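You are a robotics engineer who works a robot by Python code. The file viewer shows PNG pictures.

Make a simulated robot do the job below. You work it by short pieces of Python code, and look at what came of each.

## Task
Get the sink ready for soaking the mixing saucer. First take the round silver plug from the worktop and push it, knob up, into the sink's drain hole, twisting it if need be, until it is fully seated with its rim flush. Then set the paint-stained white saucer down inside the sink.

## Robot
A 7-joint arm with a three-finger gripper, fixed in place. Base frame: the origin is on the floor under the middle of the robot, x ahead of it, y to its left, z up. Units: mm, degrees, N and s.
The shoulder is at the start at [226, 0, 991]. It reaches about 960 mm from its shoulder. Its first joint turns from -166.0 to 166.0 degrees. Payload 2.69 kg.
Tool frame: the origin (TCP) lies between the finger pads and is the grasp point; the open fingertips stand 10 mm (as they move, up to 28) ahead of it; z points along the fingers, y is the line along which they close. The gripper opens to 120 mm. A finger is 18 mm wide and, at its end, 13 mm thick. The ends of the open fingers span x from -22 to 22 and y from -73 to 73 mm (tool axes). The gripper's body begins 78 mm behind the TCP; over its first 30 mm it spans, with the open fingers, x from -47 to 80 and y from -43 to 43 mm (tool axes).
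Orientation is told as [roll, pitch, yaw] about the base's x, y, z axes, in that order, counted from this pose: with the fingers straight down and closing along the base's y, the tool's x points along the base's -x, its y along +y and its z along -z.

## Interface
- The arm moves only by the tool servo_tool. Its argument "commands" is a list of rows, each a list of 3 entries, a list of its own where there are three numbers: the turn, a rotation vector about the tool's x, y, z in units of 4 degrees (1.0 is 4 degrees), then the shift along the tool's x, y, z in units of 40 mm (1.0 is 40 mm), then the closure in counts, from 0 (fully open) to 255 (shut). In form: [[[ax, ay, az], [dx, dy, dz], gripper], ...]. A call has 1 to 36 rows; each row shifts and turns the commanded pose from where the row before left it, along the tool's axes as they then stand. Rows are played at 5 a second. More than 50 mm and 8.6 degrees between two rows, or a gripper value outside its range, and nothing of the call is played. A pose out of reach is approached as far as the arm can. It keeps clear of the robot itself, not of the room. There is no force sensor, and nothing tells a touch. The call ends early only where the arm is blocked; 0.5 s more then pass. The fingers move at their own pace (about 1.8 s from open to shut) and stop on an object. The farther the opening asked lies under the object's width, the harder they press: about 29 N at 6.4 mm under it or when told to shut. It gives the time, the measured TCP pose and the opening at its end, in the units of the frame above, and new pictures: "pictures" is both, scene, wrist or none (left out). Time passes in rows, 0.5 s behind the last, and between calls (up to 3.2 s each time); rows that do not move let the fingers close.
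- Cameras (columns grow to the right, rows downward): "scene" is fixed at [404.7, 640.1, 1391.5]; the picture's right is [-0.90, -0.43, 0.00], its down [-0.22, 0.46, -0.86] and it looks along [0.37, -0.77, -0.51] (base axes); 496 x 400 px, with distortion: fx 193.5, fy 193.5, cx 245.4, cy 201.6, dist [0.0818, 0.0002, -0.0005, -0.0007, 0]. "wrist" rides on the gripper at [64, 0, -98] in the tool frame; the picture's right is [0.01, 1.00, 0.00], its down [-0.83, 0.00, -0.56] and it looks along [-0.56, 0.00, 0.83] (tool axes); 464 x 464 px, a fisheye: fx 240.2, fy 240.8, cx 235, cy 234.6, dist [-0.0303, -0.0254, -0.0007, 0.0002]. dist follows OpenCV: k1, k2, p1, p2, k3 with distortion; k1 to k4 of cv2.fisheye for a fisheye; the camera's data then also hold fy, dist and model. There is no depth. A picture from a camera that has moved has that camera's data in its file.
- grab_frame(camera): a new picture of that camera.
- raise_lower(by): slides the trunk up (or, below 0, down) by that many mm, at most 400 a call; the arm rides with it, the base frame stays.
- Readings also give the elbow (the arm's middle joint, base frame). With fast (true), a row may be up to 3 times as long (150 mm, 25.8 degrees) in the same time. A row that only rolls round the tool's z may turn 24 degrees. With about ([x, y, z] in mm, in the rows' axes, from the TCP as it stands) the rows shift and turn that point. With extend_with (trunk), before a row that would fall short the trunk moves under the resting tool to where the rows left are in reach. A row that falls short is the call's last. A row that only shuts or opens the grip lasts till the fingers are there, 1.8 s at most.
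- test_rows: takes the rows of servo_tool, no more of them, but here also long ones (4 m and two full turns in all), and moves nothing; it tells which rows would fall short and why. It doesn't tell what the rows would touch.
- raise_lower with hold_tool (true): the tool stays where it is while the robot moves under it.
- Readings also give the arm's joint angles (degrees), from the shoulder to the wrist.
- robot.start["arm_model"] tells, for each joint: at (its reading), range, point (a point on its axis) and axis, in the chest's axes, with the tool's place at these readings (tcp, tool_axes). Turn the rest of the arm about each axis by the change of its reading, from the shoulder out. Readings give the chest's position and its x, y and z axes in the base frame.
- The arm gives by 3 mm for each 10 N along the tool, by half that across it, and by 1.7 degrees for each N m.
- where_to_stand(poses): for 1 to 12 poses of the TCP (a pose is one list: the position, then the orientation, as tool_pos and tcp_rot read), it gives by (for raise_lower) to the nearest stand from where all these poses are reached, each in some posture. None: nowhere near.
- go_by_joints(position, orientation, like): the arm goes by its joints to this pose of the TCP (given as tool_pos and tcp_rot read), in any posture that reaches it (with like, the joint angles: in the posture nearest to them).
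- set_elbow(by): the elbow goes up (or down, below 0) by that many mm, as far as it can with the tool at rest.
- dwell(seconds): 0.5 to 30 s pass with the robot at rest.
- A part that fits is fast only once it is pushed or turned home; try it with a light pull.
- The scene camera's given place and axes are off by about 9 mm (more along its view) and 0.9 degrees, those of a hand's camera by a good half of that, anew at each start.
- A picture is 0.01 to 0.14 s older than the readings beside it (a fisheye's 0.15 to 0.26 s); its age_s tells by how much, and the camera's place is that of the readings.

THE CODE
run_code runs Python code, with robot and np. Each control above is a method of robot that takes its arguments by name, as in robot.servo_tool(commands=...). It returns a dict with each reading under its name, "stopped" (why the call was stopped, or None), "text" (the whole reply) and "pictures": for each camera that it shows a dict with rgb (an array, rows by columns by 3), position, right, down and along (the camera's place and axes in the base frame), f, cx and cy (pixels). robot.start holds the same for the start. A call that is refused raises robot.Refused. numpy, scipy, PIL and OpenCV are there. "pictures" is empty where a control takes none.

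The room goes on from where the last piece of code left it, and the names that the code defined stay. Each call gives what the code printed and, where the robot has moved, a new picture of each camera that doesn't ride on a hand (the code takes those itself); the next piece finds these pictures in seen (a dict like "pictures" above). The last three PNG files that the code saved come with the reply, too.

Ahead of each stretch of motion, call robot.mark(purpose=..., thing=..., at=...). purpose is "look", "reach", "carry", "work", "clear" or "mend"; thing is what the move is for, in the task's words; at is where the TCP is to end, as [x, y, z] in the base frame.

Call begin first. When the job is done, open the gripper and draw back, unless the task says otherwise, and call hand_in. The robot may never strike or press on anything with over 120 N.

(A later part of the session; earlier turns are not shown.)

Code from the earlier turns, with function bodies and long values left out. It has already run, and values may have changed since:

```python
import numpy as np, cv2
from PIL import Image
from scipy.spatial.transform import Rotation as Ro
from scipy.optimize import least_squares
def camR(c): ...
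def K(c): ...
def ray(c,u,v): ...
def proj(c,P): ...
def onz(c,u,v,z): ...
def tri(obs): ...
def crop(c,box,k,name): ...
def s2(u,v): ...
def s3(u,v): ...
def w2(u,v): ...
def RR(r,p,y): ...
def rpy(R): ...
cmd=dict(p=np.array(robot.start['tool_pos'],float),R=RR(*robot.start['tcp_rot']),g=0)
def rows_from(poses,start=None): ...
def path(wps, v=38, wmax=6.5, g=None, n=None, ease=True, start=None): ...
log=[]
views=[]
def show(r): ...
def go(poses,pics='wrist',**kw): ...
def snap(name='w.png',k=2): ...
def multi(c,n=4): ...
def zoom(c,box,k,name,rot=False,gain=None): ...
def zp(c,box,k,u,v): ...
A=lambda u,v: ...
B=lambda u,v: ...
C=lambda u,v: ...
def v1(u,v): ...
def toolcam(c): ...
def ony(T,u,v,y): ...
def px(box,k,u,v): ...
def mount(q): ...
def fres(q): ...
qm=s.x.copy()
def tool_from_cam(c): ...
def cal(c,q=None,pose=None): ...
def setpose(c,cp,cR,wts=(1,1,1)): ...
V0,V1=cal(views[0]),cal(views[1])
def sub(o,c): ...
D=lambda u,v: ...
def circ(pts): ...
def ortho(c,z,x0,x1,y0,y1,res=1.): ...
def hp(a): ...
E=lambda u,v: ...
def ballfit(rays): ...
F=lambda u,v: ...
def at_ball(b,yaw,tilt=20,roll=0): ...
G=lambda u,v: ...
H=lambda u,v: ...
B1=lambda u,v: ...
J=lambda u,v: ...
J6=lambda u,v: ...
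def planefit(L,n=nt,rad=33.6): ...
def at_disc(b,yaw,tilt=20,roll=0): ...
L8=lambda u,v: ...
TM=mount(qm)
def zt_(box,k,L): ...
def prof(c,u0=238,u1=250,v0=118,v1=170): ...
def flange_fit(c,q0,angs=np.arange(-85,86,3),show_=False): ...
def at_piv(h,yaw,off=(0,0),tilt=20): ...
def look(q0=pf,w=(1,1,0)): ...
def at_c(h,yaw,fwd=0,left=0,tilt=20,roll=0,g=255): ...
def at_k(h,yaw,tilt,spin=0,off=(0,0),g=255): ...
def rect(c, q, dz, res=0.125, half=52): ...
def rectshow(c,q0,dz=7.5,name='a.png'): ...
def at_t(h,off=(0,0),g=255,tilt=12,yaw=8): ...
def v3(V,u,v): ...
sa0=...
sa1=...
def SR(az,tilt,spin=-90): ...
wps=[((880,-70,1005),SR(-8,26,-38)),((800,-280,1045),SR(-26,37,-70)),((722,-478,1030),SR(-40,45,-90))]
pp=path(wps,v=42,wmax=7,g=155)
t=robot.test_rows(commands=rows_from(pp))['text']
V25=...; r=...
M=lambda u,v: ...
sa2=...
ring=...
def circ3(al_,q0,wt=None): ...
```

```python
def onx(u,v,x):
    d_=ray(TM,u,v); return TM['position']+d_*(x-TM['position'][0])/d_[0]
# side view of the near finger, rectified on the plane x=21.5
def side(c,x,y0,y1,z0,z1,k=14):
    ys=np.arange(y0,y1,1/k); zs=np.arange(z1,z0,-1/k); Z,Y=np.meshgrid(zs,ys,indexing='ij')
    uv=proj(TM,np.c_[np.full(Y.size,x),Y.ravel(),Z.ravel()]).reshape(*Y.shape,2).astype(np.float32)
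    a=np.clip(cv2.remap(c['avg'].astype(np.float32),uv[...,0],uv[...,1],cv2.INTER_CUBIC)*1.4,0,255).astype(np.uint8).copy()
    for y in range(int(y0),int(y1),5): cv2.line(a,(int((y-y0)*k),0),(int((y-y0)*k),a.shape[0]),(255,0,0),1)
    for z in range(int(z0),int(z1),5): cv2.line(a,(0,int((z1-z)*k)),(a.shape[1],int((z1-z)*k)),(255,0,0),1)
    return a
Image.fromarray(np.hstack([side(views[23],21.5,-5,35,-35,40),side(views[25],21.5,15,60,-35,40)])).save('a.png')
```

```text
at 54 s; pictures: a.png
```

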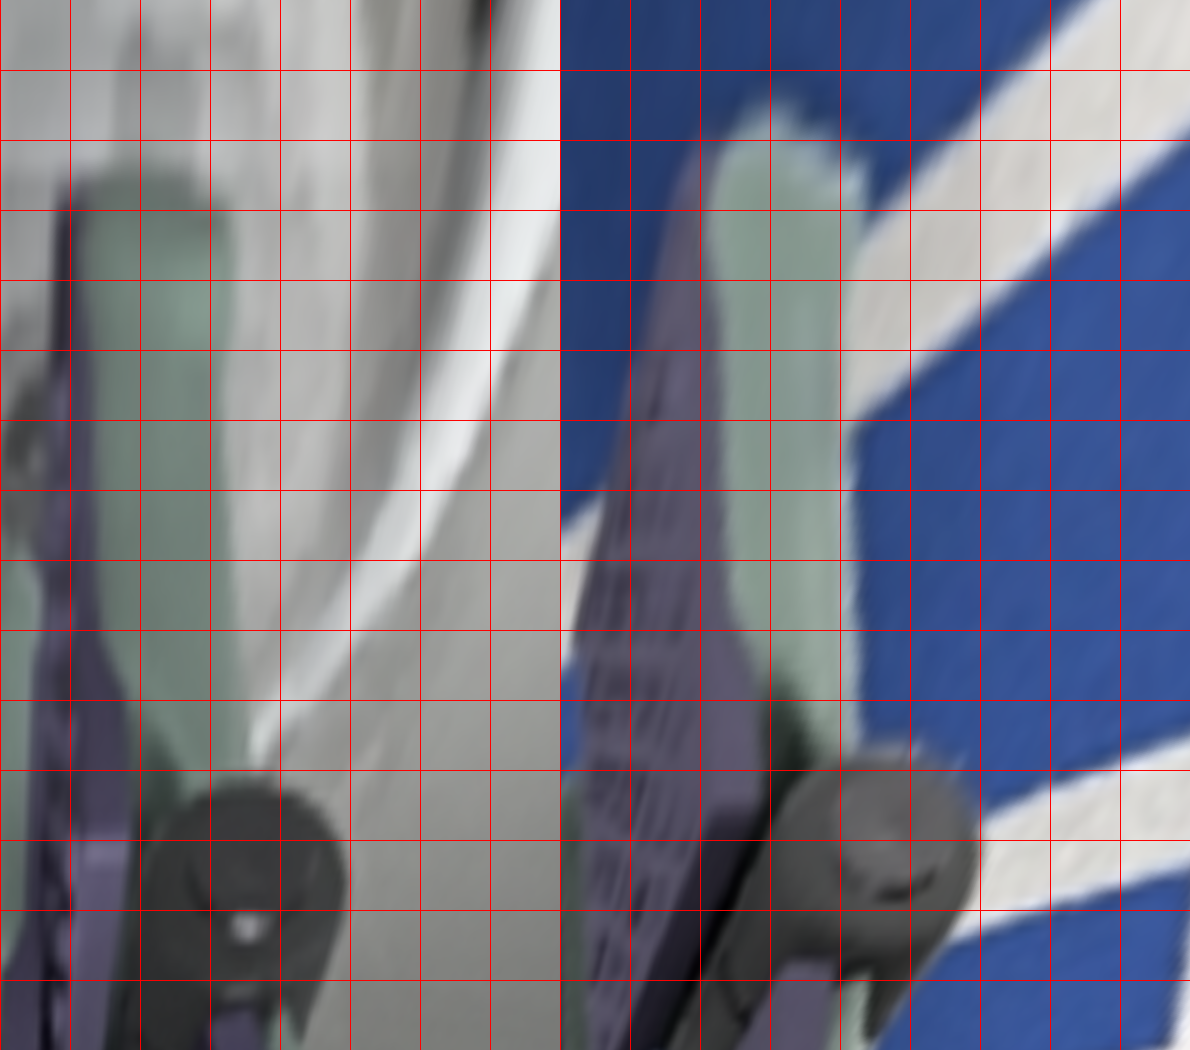

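```python
az=-45; Rs=SR(az,42); sc=np.array([839.9,-631.3]); u_=np.array([np.cos(np.radians(az)),np.sin(np.radians(az)),0])
Erim=np.r_[sc,927.]-76.5*u_
w0=26
def sauc_pose(E,d,gap=2,w=w0,R=None):
    R=Rs if R is None else R
    tip=E+d*R[:,2]+gap*R[:,1]; return tip-28*R[:,2]-w/2*R[:,1]
pre=sauc_pose(Erim,-22,3); print(pre,Rs[:,1])
pp=path([(pre,Rs)],v=30,g=200)
t=robot.test_rows(commands=rows_from(pp))['text']; print(t)
if 'every row' in t:
    robot.mark(purpose='reach',thing='paint-stained white saucer',at=[float(x) for x in pre])
    r=go(pp); c=snap(k=3); setpose(c,cmd['p'],cmd['R']); c['avg']=multi('wrist',8); V26=cal(c)
    zoom(c,(120,60,310,260),6,'b.png',gain=(20,235))
```

```text
[ 767.40381923 -558.80381923  970.84854734] [-0.52548275  0.52548275 -0.66913061]
every row is in reach
{'stopped': None, 'clock': 55.2, 'tool_pos': [766.8, -559.1, 970.5], 'tcp_rot': [-41.8, 0.3, 45.1], 'grip_width': 25.7, 'joint angles': [10.8, 101.3, 87.6, 69.3, 106.0, 62.7, 49.0], 'elbow': [565.1, -99.7, 1099.2], 'chest position': [126.1, 1.5, 1028.7]}
cmd [ 767.4 -558.8  970.8] [-42.   0.  45.] err [-0.6 -0.3 -0.3]
view 26
from cam [ 768.4 -559.8  970.8] [-41.71   0.23  45.06] -> used [ 767.5 -559.2  970.7] [-41.84   0.18  45.05]
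at 55 s; pictures: scene, w.png, b.png
```

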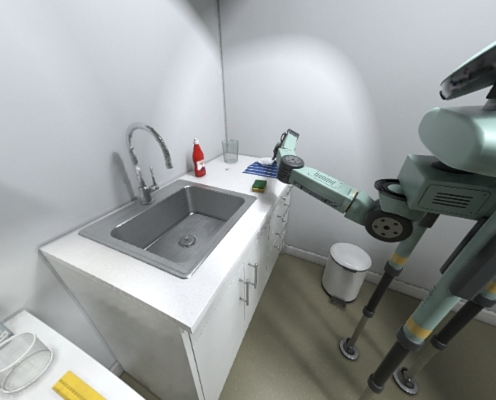

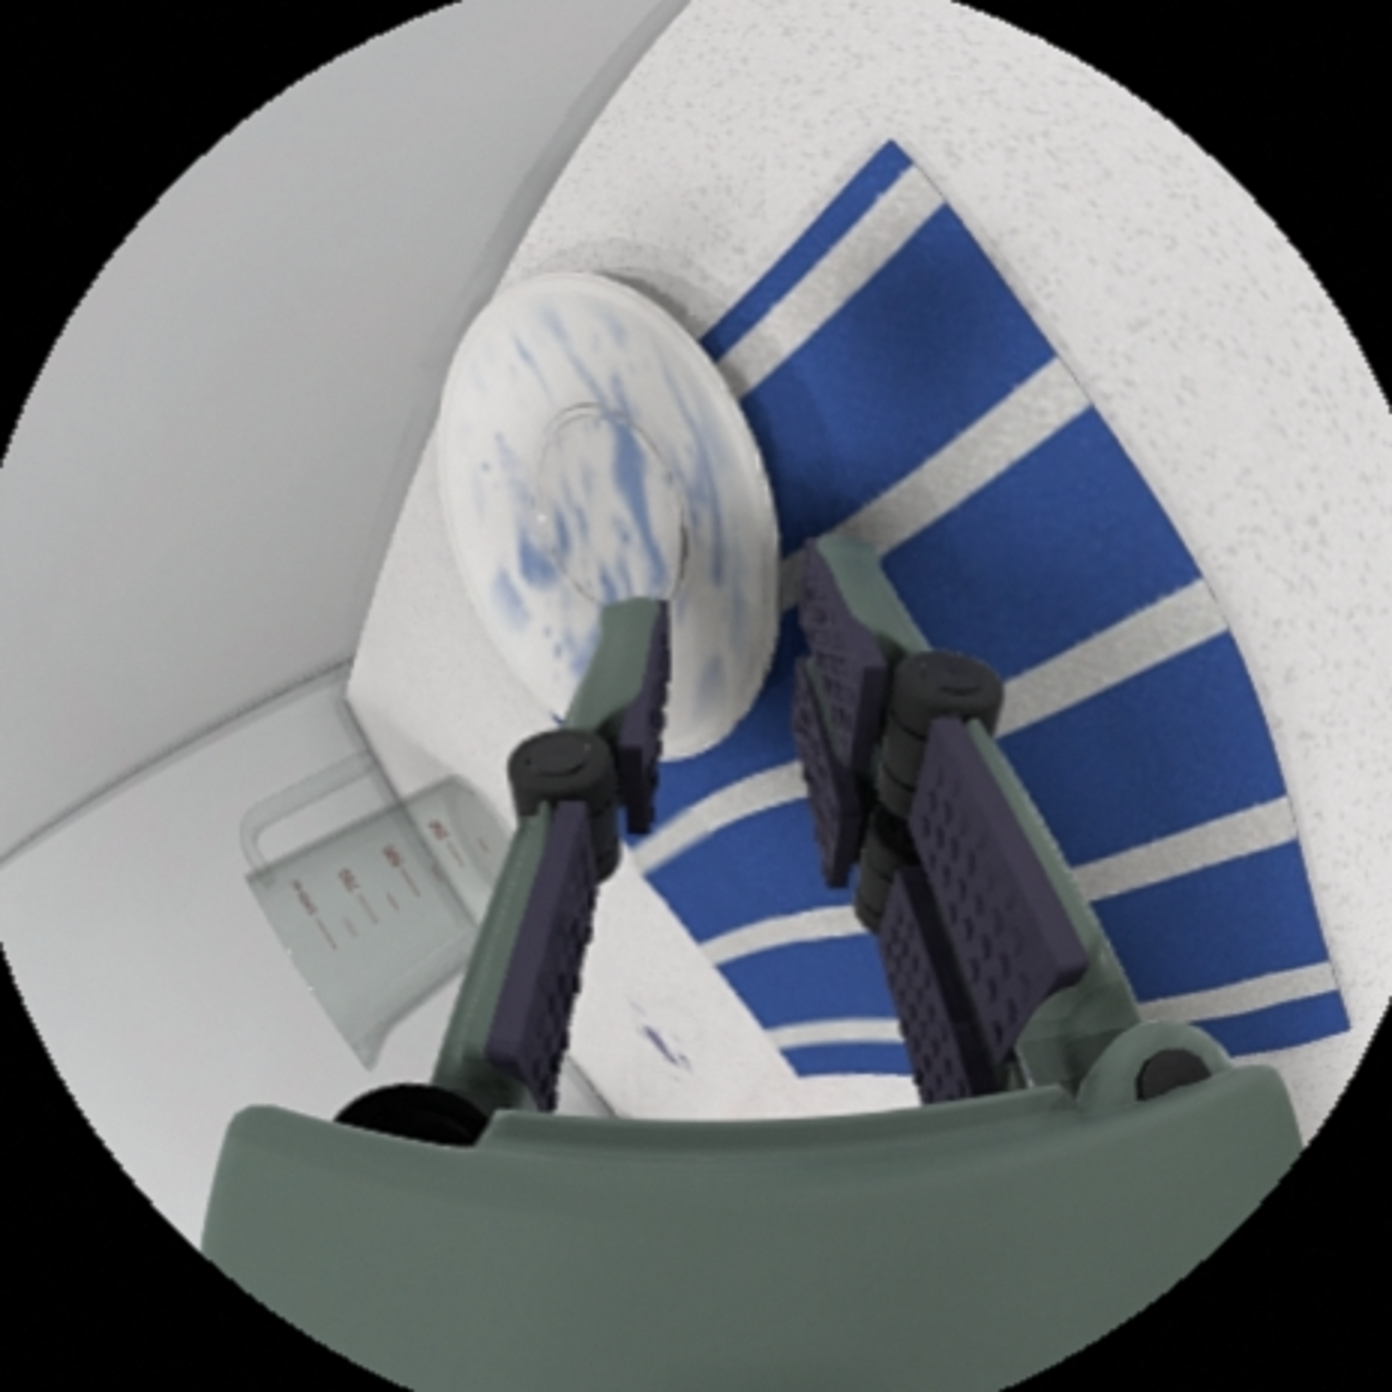

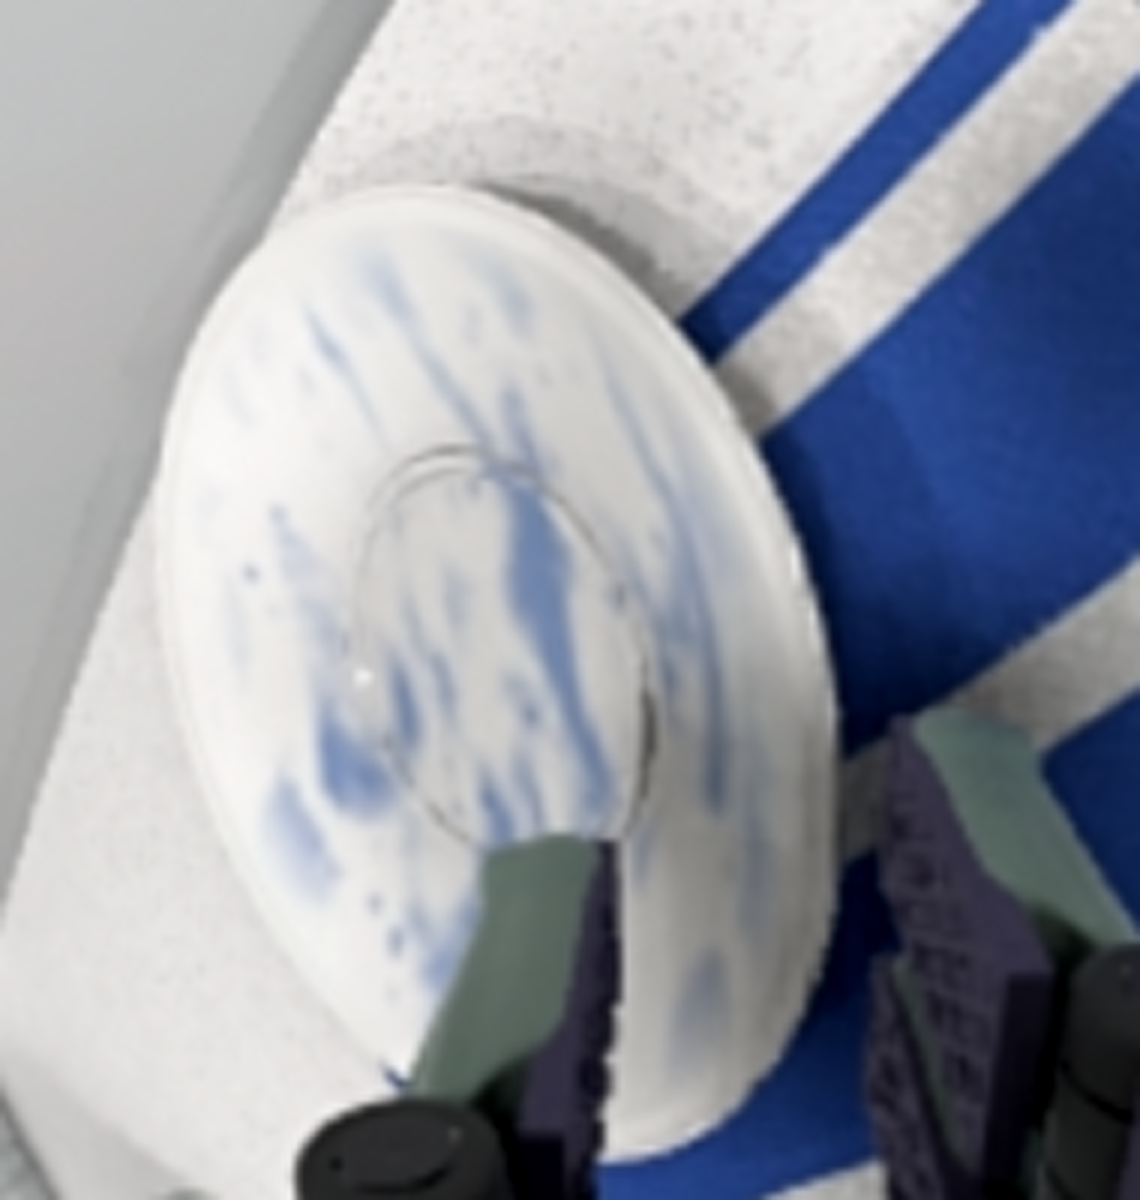

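```python
N_=lambda u,v: zp(V26,(120,60),6,u,v)
sa3=[N_(*a) for a in [(420,184),(530,208),(640,280),(730,390),(800,540),(833,680),(838,830),(828,960),(790,1060),(730,1128),(640,1162),(390,1062),(300,950),(215,790),(165,620),(158,460),(190,330),(255,245),(330,200)]]
print(circ3(sa2+sa3,[838,-627,930,77,0,0])); print(circ3(sa0+sa1+sa2+sa3,[838,-627,930,77,0,0]))
for z in (925,928,931): print(z,[circ(np.array([onz(*o,z) for o in l])) for l in (sa2,sa3)])
def match(Va,Vb,box,zs,res=.33,m=7):
    for z in zs:
        a=hp(ortho(Va,z,*box,res)); b=hp(ortho(Vb,z,box[0]-m,box[1]+m,box[2]-m,box[3]+m,res))
        mm=cv2.matchTemplate(b,a,cv2.TM_CCOEFF_NORMED); i,j=np.unravel_index(mm.argmax(),mm.shape); print(box,z,mm.max().round(2),round(m-i*res,1),round(m-j*res,1))
match(V25,V26,(645,690,-600,-500),(907,910,913))
match(V25,V26,(705,755,-705,-655),(907,910,913))
print('cloth corner',tri([v3(V25,785,95),v3(V26,891,139)]),tri([v3(V25,968,337),v3(V26,1056,355)]),tri([v3(V25,990,368),v3(V26,1093,406)]),tri([v3(V25,1187,740),v3(V26,1350,1028)]))
for a,b in [((236,512),(250,573)),((338,868),(376,902)),((690,685),(715,795)),((660,900),(700,1010)),((345,270),(330,345)),((518,625),(530,712))]:
    P,e=tri([M(*a),N_(*b)]); print(P,e,np.hypot(*(P[:2]-sc)).round(1))
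```

```text
(array([ 8.31347e+02, -6.25757e+02,  9.34325e+02,  7.28740e+01,
       -2.00000e-03,  1.60000e-02]), array([ 0.6,  0.2, -0.1, -0.1, -0.1, -0.5, -0.5, -0.8, -0.3,  0.3,  1.2,
        1.4,  1.2,  1.4,  1.8,  1.6,  1.3,  1.1, -1.3, -0.3,  0.8,  1.1,
        0.6, -0.1, -1.2,  0.1,  0.7,  0.6, -0.5, -1.2, -2. , -1.9, -1. ,
       -0.2,  0.3, -0.7, -1.6]))
(array([ 8.37885e+02, -6.28493e+02,  9.29513e+02,  7.57790e+01,
       -1.00000e-03,  2.20000e-02]), array([-0.8, -0.5, -0.3, -0. , -0.1, -0. , -0. ,  0.3,  0.4,  0.1,  0.8,
        1.1,  0.5,  0. , -0. ,  0.4,  0.3,  0.4,  0.5,  0.2,  0.5,  0.4,
        0.6,  0.2, -0.1,  0.9,  0.5, -0. , -0.4, -0.7, -1.4, -1.7, -2.3,
       -2. , -1.2,  0.1,  0.7,  0.7,  1.1,  1.5,  1.4,  1.3,  1.3, -1.3,
       -0.1,  1. ,  1.3,  0.8,  0. , -1.1,  0.3,  1. ,  1. ,  0.1, -0.8,
       -1.8, -1.9, -1.1, -0.5,  0. , -1. , -1.7]))
925 [(array([ 844.8, -635.6,   79.3]), np.float64(1.04)), (array([ 842.4, -630.9,   78.1]), np.float64(1.42))]
928 [(array([ 841.1, -633.2,   78. ]), np.float64(1.02)), (array([ 838.4, -629.3,   76.2]), np.float64(1.38))]
931 [(array([ 837.5, -630.7,   76.6]), np.float64(1.01)), (array([ 834.3, -627.7,   74.3]), np.float64(1.35))]
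(645, 690, -600, -500) 907 0.16 0.1 3.0
(645, 690, -600, -500) 910 0.15 0.7 1.7
(645, 690, -600, -500) 913 0.14 1.4 0.7
(705, 755, -705, -655) 907 0.67 -0.6 4.0
(705, 755, -705, -655) 910 0.64 -0.3 3.7
(705, 755, -705, -655) 913 0.61 0.1 3.0
cloth corner (array([ 699.4, -640.4,  916.1]), [1.0, 1.0]) (array([ 745.6, -589.7,  772.6]), [19.5, 19.5]) (array([ 749.1, -570.5,  756.5]), [17.2, 17.2]) (array([ 691.9, -409.3,  911.1]), [0.4, 0.4])
[ 858.9 -667.8  930.7] [1.2, 1.2] 41.1
[ 881.3 -612.8  927.4] [1.1, 1.1] 45.3
[ 800.9 -589.3  925.8] [0.6, 0.6] 57.3
[ 816.4 -568.1  932.7] [0.5, 0.5] 67.4
[ 810.  -673.6  932.5] [1.0, 1.0] 51.8
[ 821.4 -614.4  926.8] [0.7, 0.7] 25.1
at 55 s; pictures: none, as the robot has not moved
```

```python
def patchmatch(Va,Vb,x,y,z,half=14,m=7,res=.4,sig=(2,8)):
    def h2(a):
        g=a.mean(2); return cv2.GaussianBlur(g,(0,0),sig[0])-cv2.GaussianBlur(g,(0,0),sig[1])
    a=h2(ortho(Va,z,x-half,x+half,y-half,y+half,res)); b=h2(ortho(Vb,z,x-half-m,x+half+m,y-half-m,y+half+m,res))
    mm=cv2.matchTemplate(b,a,cv2.TM_CCOEFF_NORMED); i,j=np.unravel_index(mm.argmax(),mm.shape)
    return mm.max(),m-i*res,m-j*res
MT=[]
for x,y in [(x,y) for x in (650,672) for y in range(-690,-420,22)]+[(x,y) for x in (700,722,744) for y in (-700,-680,-662)]:
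    pa=proj(V25,[x,y,910])[0]; pb=proj(V26,[x,y,910])[0]
    if max(np.hypot(*(pa-235)),np.hypot(*(pb-235)))>218: continue
    sc_,dx,dy=patchmatch(V25,V26,x,y,910)
    if sc_>.6: MT.append(('top',pa,proj(V26,[x+dx,y+dy,910])[0],np.array([x,y,910.]))); print((x,y),round(float(sc_),2),round(dx,1),round(dy,1),end=' | ')
print()
def p3(u,v): return np.array([(u+.5)/3-.5,(v+.5)/3-.5])
for a,b in [((785,95),(891,139)),((1187,740),(1350,1028)),((722,842),(798,1078)),((869,212),(1056,355)),((893,238),(1093,406)),((968,337),(1203,577)),((990,368),(1229,630)),((1058,491),(1286,797)),((1077,529),(1297,839)),((1139,653),(1331,962)),((1158,688),(1339,992))]:
    P=onz(V25,*p3(*a),911); print(P.round(1),(onz(V26,*p3(*b),911)-P).round(1)); MT.append(('cloth',p3(*a),p3(*b),P))
MT.append(('top',p3(617,843),p3(663,1044),onz(V25,*p3(617,843),910)))
for a,b in [((236,512),(250,573)),((338,868),(376,902)),((690,685),(715,795)),((660,900),(700,1010)),((345,270),(330,345)),((518,625),(530,712))]:
    MT.append(('free',np.array(M(*a)[1:]),np.array(N_(*b)[1:]),onz(*M(*a),922)))
def posed(c,d,q):
    R=Ro.from_rotvec(d[3:6],degrees=True).as_matrix()@c['R']; return cal(c,q,(c['p']+d[:3],R))
sm=np.array([.5,.45,1.,.15,.22,.12])
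def bares(x):
    q=qm.copy(); q[:6]+=x[12:18]; Va,Vb=posed(views[25],x[:6],q),posed(views[26],x[6:12],q); zt,zc=x[18:20]; r=[]
    for k,pa,pb,P in MT:
        if k=='free':
            Q_,e=tri([(Va,*pa),(Vb,*pb)]); da,db=ray(Va,*pa),ray(Vb,*pb); nn=np.cross(da,db); r.append((Va['position']-Vb['position'])@nn/np.linalg.norm(nn)/1.0)
        else: r+=list((proj(Vb,onz(Va,*pa,zt if k=='top' else zc))[0]-pb)/(.5 if k=='top' else 1.0))
    return np.r_[r,x[0:3]/1.,x[3:6]/.2,x[6:9]/1.,x[9:12]/.2,x[12:18]/sm,(zt-910.5)/1.2,(zc-zt-1.2)/1]
s=least_squares(bares,np.r_[np.zeros(18),910.5,911.5],loss='soft_l1'); x=s.x; print(x.round(2)); print(s.fun.round(1))
q=qm.copy(); q[:6]+=x[12:18]; Va,Vb=posed(views[25],x[:6],q),posed(views[26],x[6:12],q)
for k,pa,pb,P in MT:
    if k=='free': Q_,e=tri([(Va,*pa),(Vb,*pb)]); print(Q_,e,np.hypot(*(Q_[:2]-sc)).round(1))
print(circ3([sub(o,Va) for o in sa2]+[sub(o,Vb) for o in sa3]+sa0+sa1,[838,-627,930,77,0,0]))
print(circ3([sub(o,Va) for o in sa2]+[sub(o,Vb) for o in sa3],[838,-627,930,77,0,0]))
```

```text
(672, -580) 0.95 0.6 2.2 | (672, -558) 0.83 0.6 1.8 | (722, -700) 0.82 -0.6 4.2 | (722, -680) 0.83 -0.6 3.8 | (744, -700) 0.81 -0.6 4.2 | (744, -680) 0.78 -0.6 3.8 | 
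[ 700.7 -645.3  911. ] [0.4 2.7 0. ]
[ 691.5 -409.4  911. ] [0.8 0.6 0. ]
[ 932.5 -402.9  911. ] [-0.3  3.2  0. ]
[ 705.7 -588.7  911. ] [-0.2  2.7  0. ]
[ 704.4 -576.7  911. ] [0.6 2.4 0. ]
[ 702.3 -538.4  911. ] [0.1 1.6 0. ]
[ 701.4 -527.5  911. ] [0.4 2.1 0. ]
[ 701.1 -488.6  911. ] [0.9 1.7 0. ]
[ 700.8 -477.   911. ] [1.  1.1 0. ]
[ 697.6 -438.4  911. ] [0.2 1.7 0. ]
[ 695.6 -427.   911. ] [0.4 2.  0. ]
[ 4.3000e-01  3.9000e-01 -5.7000e-01  2.3000e-01  1.0000e-02 -2.0000e-02
 -4.3000e-01 -3.9000e-01  7.9000e-01 -1.2000e-01 -0.0000e+00  5.0000e-02
  0.0000e+00 -2.0000e-02 -7.0000e-02 -2.0000e-02 -6.0000e-02  0.0000e+00
  9.1032e+02  9.1187e+02]
[ 0.  -0.1  0.2  0.4 -0.3  0.3 -0.5  0.4  0.1 -0.3 -0.  -0.2  1.1  0.1
  0.   0.6 -0.8 -1.1 -0.7 -0.1  0.5 -0.6 -0.   0.6 -0.  -0.6  0.5 -0.4
  0.7  0.2 -0.5 -0.2 -0.3 -0.5  0.4  0.4  0.1  0.3  0.2 -0.   0.  -0.
  0.4  0.4 -0.6  1.1  0.1 -0.1 -0.4 -0.4  0.8 -0.6 -0.   0.3  0.  -0.
 -0.1 -0.1 -0.3  0.  -0.2  0.4]
[ 865.5 -671.4  926.1] [0.1, 0.1] 47.6
[ 886.  -613.9  924.4] [0.2, 0.2] 49.3
[ 805.7 -590.6  921. ] [0.1, 0.1] 53.2
[ 820.  -568.3  929.6] [0.0, 0.0] 66.1
[ 821.9 -683.8  921.7] [0.0, 0.0] 55.5
[ 827.5 -616.7  921.6] [0.0, 0.0] 19.2
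(array([ 8.38314e+02, -6.28674e+02,  9.29356e+02,  7.58570e+01,
       -3.00000e-03,  2.10000e-02]), array([ 0.1,  0.3,  0.3,  0.2,  0.1, -0.4, -0.7, -1.2, -0.9, -0.6,  0.2,
        0.3,  0.1,  0.1,  0.4,  0.1, -0. ,  0.1, -0.8,  0. ,  0.8,  0.9,
        0.3, -0.5, -1.5, -0.1,  0.7,  0.9,  0.3, -0.3, -1.3, -1.3, -0.4,
        0.3,  0.9, -0.1, -0.9, -0.9, -0.6, -0.3, -0.1, -0.1, -0. , -0. ,
        0.3,  0.4,  0.1,  0.8,  1.1,  0.4, -0. , -0.1,  0.4,  0.2,  0.4,
        0.4, -0. ,  0.3,  0.2,  0.5,  0.1, -0.1]))
(array([ 8.35766e+02, -6.27624e+02,  9.31185e+02,  7.47650e+01,
       -3.00000e-03,  1.90000e-02]), array([-0.1,  0.2,  0.3,  0.3,  0.3, -0.1, -0.2, -0.6, -0.3, -0.1,  0.6,
        0.6,  0.3,  0.3,  0.6,  0.2,  0. , -0. , -0.9, -0.1,  0.7,  0.8,
        0.2, -0.6, -1.6, -0.2,  0.6,  0.7,  0. , -0.5, -1.3, -1.2, -0.3,
        0.5,  1.1,  0.1, -0.8]))
at 55 s; pictures: none, as the robot has not moved
```

```python
pB=views[26]['p']+x[6:9]; RB=Ro.from_rotvec(x[9:12],degrees=True).as_matrix()@views[26]['R']
pts=np.array([RB.T@(onz(*sub(o,Vb),928.1)-pB) for o in sa3[4:10]]); print(pts.round(1))
co=np.polyfit(pts[:,0],pts[:,1],2); cz=np.polyfit(pts[:,0],pts[:,2],2); print('y',co,'apex x',-co[1]/2/co[0],'z',cz)
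yE=co[2]; dy=yE-11.5
dz=((pB[2]-948.8)+RB[2,1]*dy)/(-RB[2,2]); print(dy,dz,'depth',28-(cz[2]-dz))
fin=cmd['p']+cmd['R']@np.array([0,dy,dz]); p0=cmd['p'].copy()
pp=[(p0+cmd['R']@np.array([0,dy*min(1,f*2.5),dz*f]),Rs,200) for f in (.2,.5,.75,.92,1,1)]
robot.mark(purpose='reach',thing='paint-stained white saucer',at=[float(v) for v in fin])
if abs(dy)<5 and 25<dz<38:
    r=go(pp); c=snap(k=3); setpose(c,cmd['p'],cmd['R']); c['avg']=multi('wrist',8); V27=cal(c)
    zoom(c,(190,150,310,280),9,'b.png',gain=(10,225))
```

```text
[[ 32.4   5.6  53.5]
 [ 17.6   9.4  50. ]
 [  0.   10.7  48.8]
 [-17.1  10.4  48.9]
 [-33.7   6.8  52. ]
 [-49.3  -0.4  58.4]]
y [-5.02493063e-03 -1.84739208e-02  1.12907104e+01] apex x -1.8382264478883215 z [4.51236172e-03 2.27427335e-02 4.81919391e+01]
-0.20928959268739966 30.697335925963163 depth 10.505396825054344
{'stopped': None, 'clock': 56.4, 'tool_pos': [782.2, -573.4, 948.1], 'tcp_rot': [-41.8, 0.3, 45.2], 'grip_width': 25.7, 'joint angles': [13.8, 99.1, 88.9, 63.8, 106.8, 60.5, 51.3], 'elbow': [564.7, -119.2, 1086.8], 'chest position': [126.2, 1.5, 1028.7]}
cmd [ 782.  -573.4  948.2] [-42.   0.  45.] err [ 0.2  0.  -0.1]
view 27
from cam [ 781.1 -574.4  948.2] [-41.78   0.22  45.03] -> used [ 781.8 -573.7  948.1] [-41.86   0.17  45.08]
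at 56 s; pictures: scene, w.png, b.png
```

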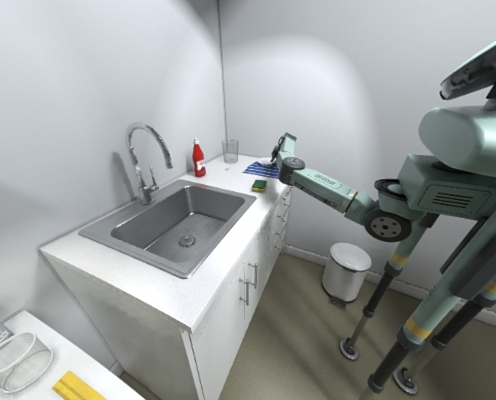

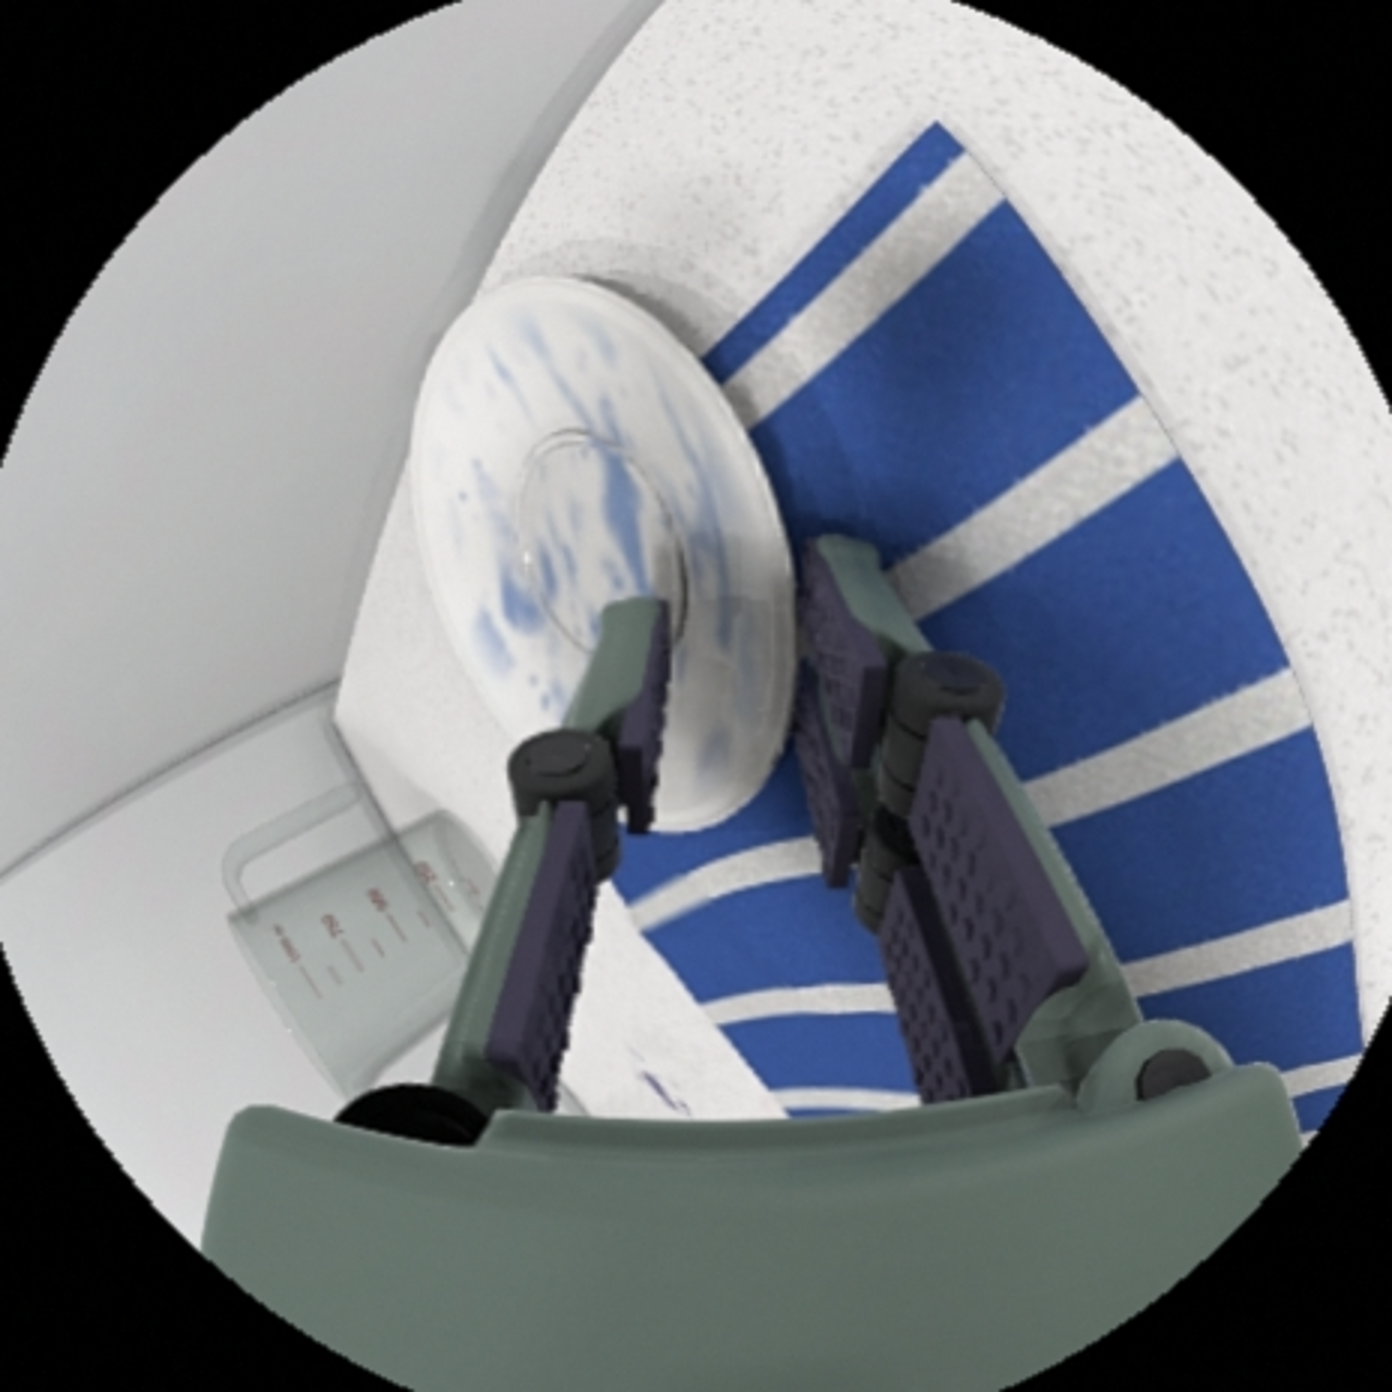

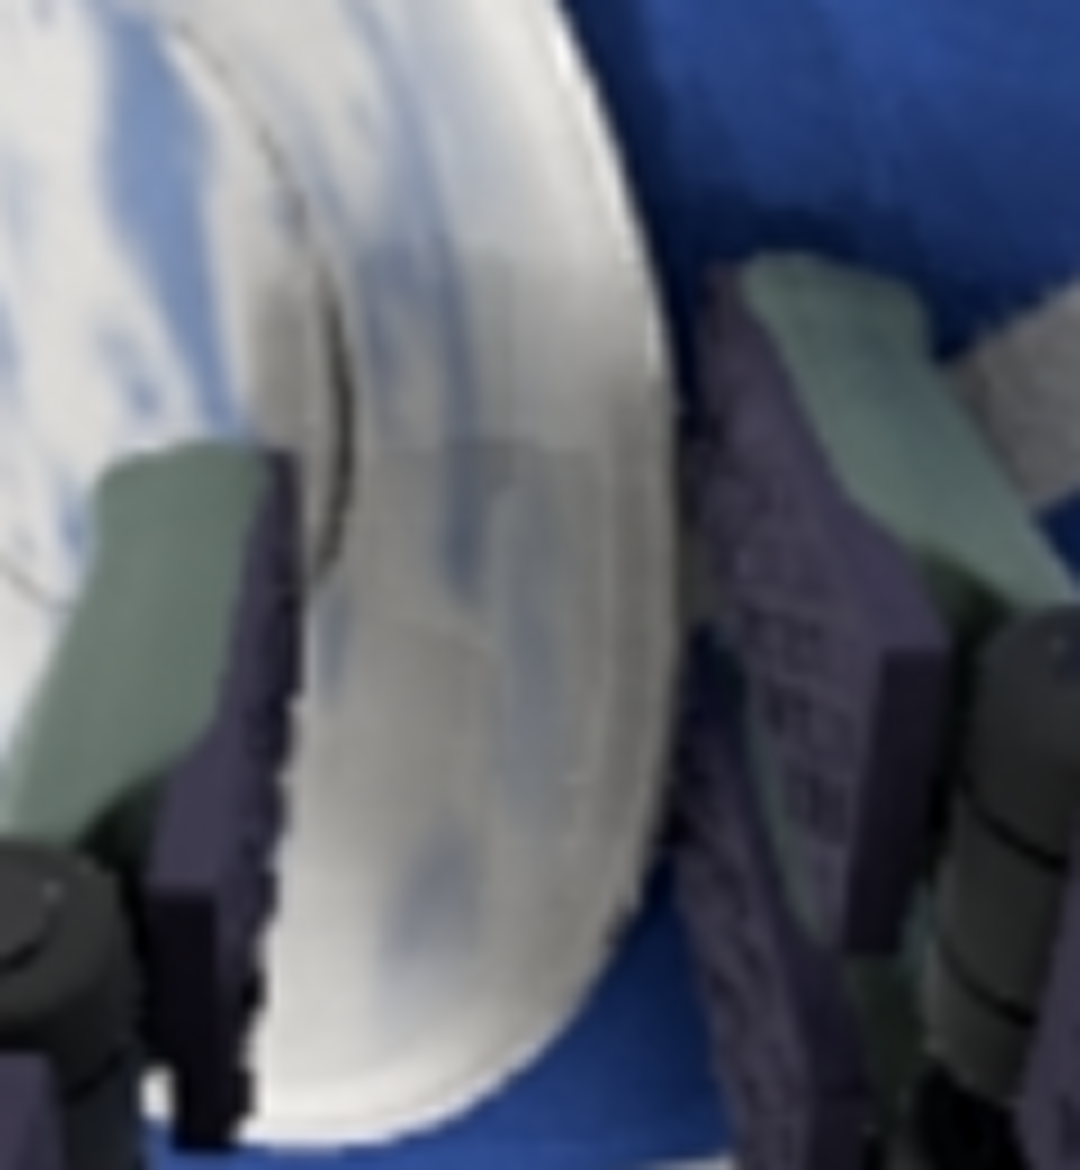

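```python
O=lambda u,v: zp(TM,(190,150),9,u,v)
sa4=[O(*a) for a in [(555,0),(630,180),(670,340),(681,500),(678,680),(660,830),(610,955),(520,1070),(400,1135),(300,1145)]]+[v3(TM,*a) for a in [(545,275),(620,293),(705,360),(752,430),(480,295),(435,355),(412,440),(418,545),(450,650),(500,740)]]
n_=views[27]['R'].T@np.array([-0.003,0.021,1.]); n_/=np.linalg.norm(n_)
def f(q):
    out=[]
    for c_,u,v in sa4:
        d_=ray(c_,u,v); t=((q-c_['position'])@n_)/(d_@n_); P=c_['position']+d_*t; rad=P-q; r_=np.linalg.norm(rad); nn=np.cross(np.cross(n_,rad/r_),d_); nn/=np.linalg.norm(nn)
        out.append((r_-75.9)*abs(nn@rad/r_)/t*240)
    return out
s=least_squares(f,[0,-45,70]); print(s.x.round(1),s.fun.round(1),'world',(views[27]['p']+views[27]['R']@s.x).round(1))
e1=np.array([0,1.,0]); e1-=n_*(e1@n_); e1/=np.linalg.norm(e1); print('near rim in tool',(s.x+75.9*e1).round(1))
# pose of view 27 from the plane points
PP=[];UV=[]
for xx,yy in [(672,-580),(672,-600),(672,-620),(680,-660),(700,-680),(722,-700),(722,-680),(744,-700),(744,-680),(744,-662),(722,-662)]:
    pb_=proj(V27,[xx,yy,910.3])[0]
    if np.hypot(*(pb_-235))>218: continue
    sc_,dx,dy=patchmatch(Vb,V27,xx,yy,910.3)
    if sc_>.6: PP.append([xx,yy,910.3]); UV.append(proj(V27,[xx+dx,yy+dy,910.3])[0])
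for a,b in [((891,139),(937,120)),((1056,355),(1141,396)),((1093,406),(1183,457)),((1203,577),(1290,665)),((1229,630),(1312,725)),((1286,797),(1351,899)),((1297,839),(1356,939))]:
    PP.append(onz(Vb,*p3(*a),911.9)); UV.append(p3(*b))
PP=np.array(PP);UV=np.array(UV)
s=least_squares(lambda d:np.r_[(proj(posed(views[27],d,q),PP)-UV).ravel()/.6,d[:3]/2,d[3:]/.25],np.zeros(6),loss='soft_l1'); print(len(PP),s.x.round(2),s.fun.std().round(2),views[27]['p']+s.x[:3])
```

```text
[ -2.4 -45.2  68.3] [ 0.1  0.4  0.2 -1.1 -1.4 -0.5 -0.6 -0.4 -0.1 -0.  -0.8  0.3  1.9  2.2
 -0.9 -1.9 -0.8  0.4  2.1  4.1] world [ 839.6 -628.   927.4]
near rim in tool [-3.1 12.2 18.6]
12 [-1.2  -1.33  2.38 -0.03  0.02 -0.12] 0.67 [ 780.58865714 -575.06937694  950.52261904]
at 56 s; pictures: none, as the robot has not moved
```

```python
p1=cmd['p']+Rs@np.array([-1.0,0.3,2.6])
robot.mark(purpose='reach',thing='paint-stained white saucer',at=[float(v) for v in p1])
r=go([(p1,Rs,200),(p1,Rs,200),(p1,Rs,255),(p1,Rs,255)]); c=snap(k=3); setpose(c,cmd['p'],cmd['R']); c['avg']=multi('wrist',8); V28=cal(c)
zoom(c,(190,150,310,280),9,'b.png',gain=(10,225))
```

```text
{'stopped': None, 'clock': 58.0, 'tool_pos': [783.6, -574.9, 948.1], 'tcp_rot': [-42.8, 0.2, 45.0], 'grip_width': 7.2, 'joint angles': [13.6, 99.0, 89.1, 64.2, 107.7, 59.4, 50.7], 'elbow': [564.6, -118.2, 1085.0], 'chest position': [125.9, 1.7, 1028.8]}
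cmd [ 783.8 -573.8  946. ] [-42.   0.  45.] err [-0.2 -1.1  2.1]
view 28
from cam [ 784.1 -575.1  948.2] [-42.73   0.09  45.04] -> used [ 783.8 -574.6  947.4] [-42.51   0.1   45.01]
at 58 s; pictures: scene, w.png, b.png
```

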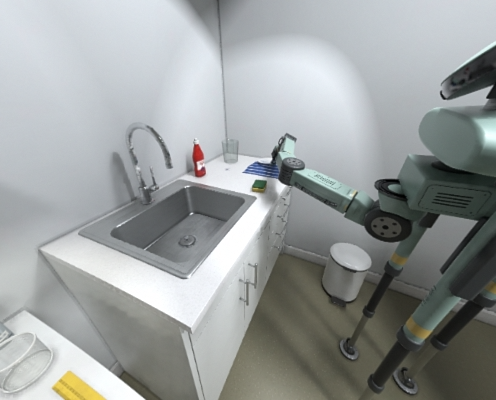

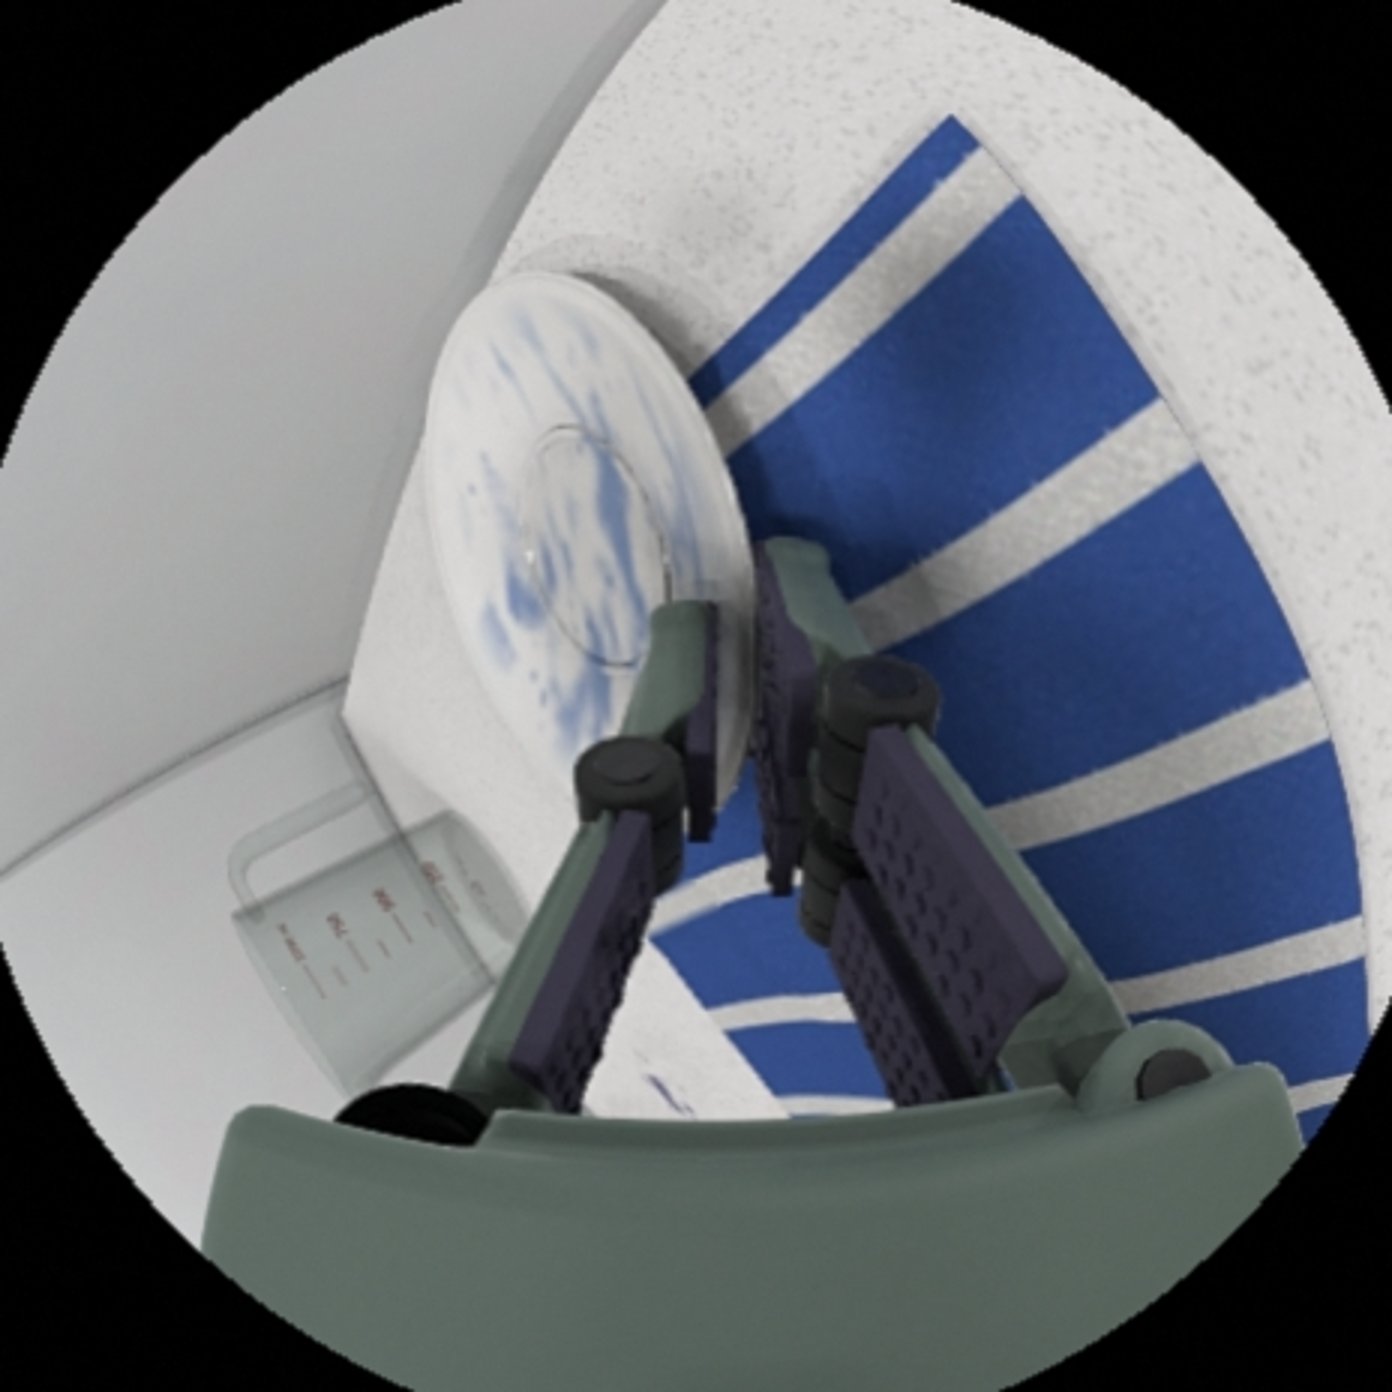

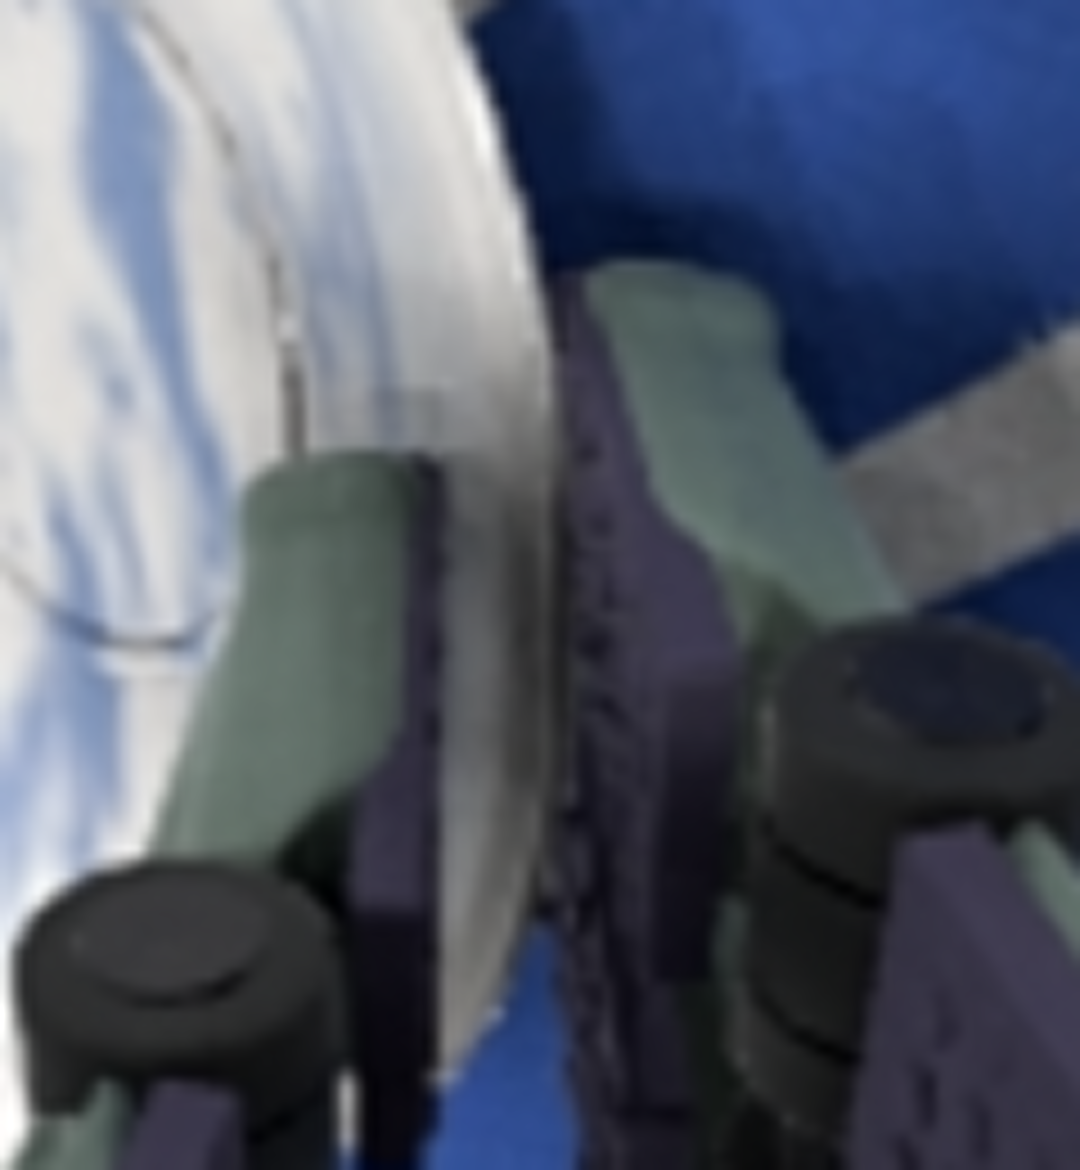

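```python
pt=np.array([0,0,22.]); P0=cmd['p']+cmd['R']@pt; print(P0)
def at_p(P,az,tilt,g=255):
    R=SR(az,tilt); return (np.array(P,float)-R@pt,R,g)
pp=[at_p(P0+[0,0,h]-u_*b,-45,t) for h,b,t in ((4,0,44),(12,0,47.5),(24,0,51),(38,2,54.5),(53,6,57.5),(66,12,59.5),(72,15,60))]
t=robot.test_rows(commands=rows_from(pp))['text']; print(t)
if 'every row' in t:
    robot.mark(purpose='carry',thing='paint-stained white saucer',at=[float(v) for v in pp[-1][0]])
    r=go(pp); c=snap(k=3); setpose(c,cmd['p'],cmd['R']); c['avg']=multi('wrist',8); V29=cal(c)
    zoom(c,(150,70,310,290),5,'b.png',gain=(10,235))
    S7=dict(robot.grab_frame(camera='scene')['pictures']['scene']); S7['avg']=multi('scene',6); zoom(S7,(220,115,320,195),11,'a.png')
```

```text
[ 794.22701621 -584.21280264  929.69392117]
every row is in reach
{'stopped': None, 'clock': 59.7, 'tool_pos': [770.4, -560.7, 1012.7], 'tcp_rot': [-59.8, 0.2, 45.0], 'grip_width': 2.5, 'joint angles': [3.9, 101.8, 88.4, 82.8, 125.6, 52.1, 31.8], 'elbow': [576.5, -57.7, 1101.7], 'chest position': [126.2, 1.4, 1028.7]}
cmd [ 770.1 -560.1 1012.7] [-60.  -0.  45.] err [ 0.3 -0.6  0. ]
view 29
from cam [ 771.2 -561.1 1013.4] [-59.72   0.16  45.04] -> used [ 770.6 -560.6 1012.9] [-59.84   0.12  45.01]
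at 60 s; pictures: scene, w.png, b.png, a.png
```

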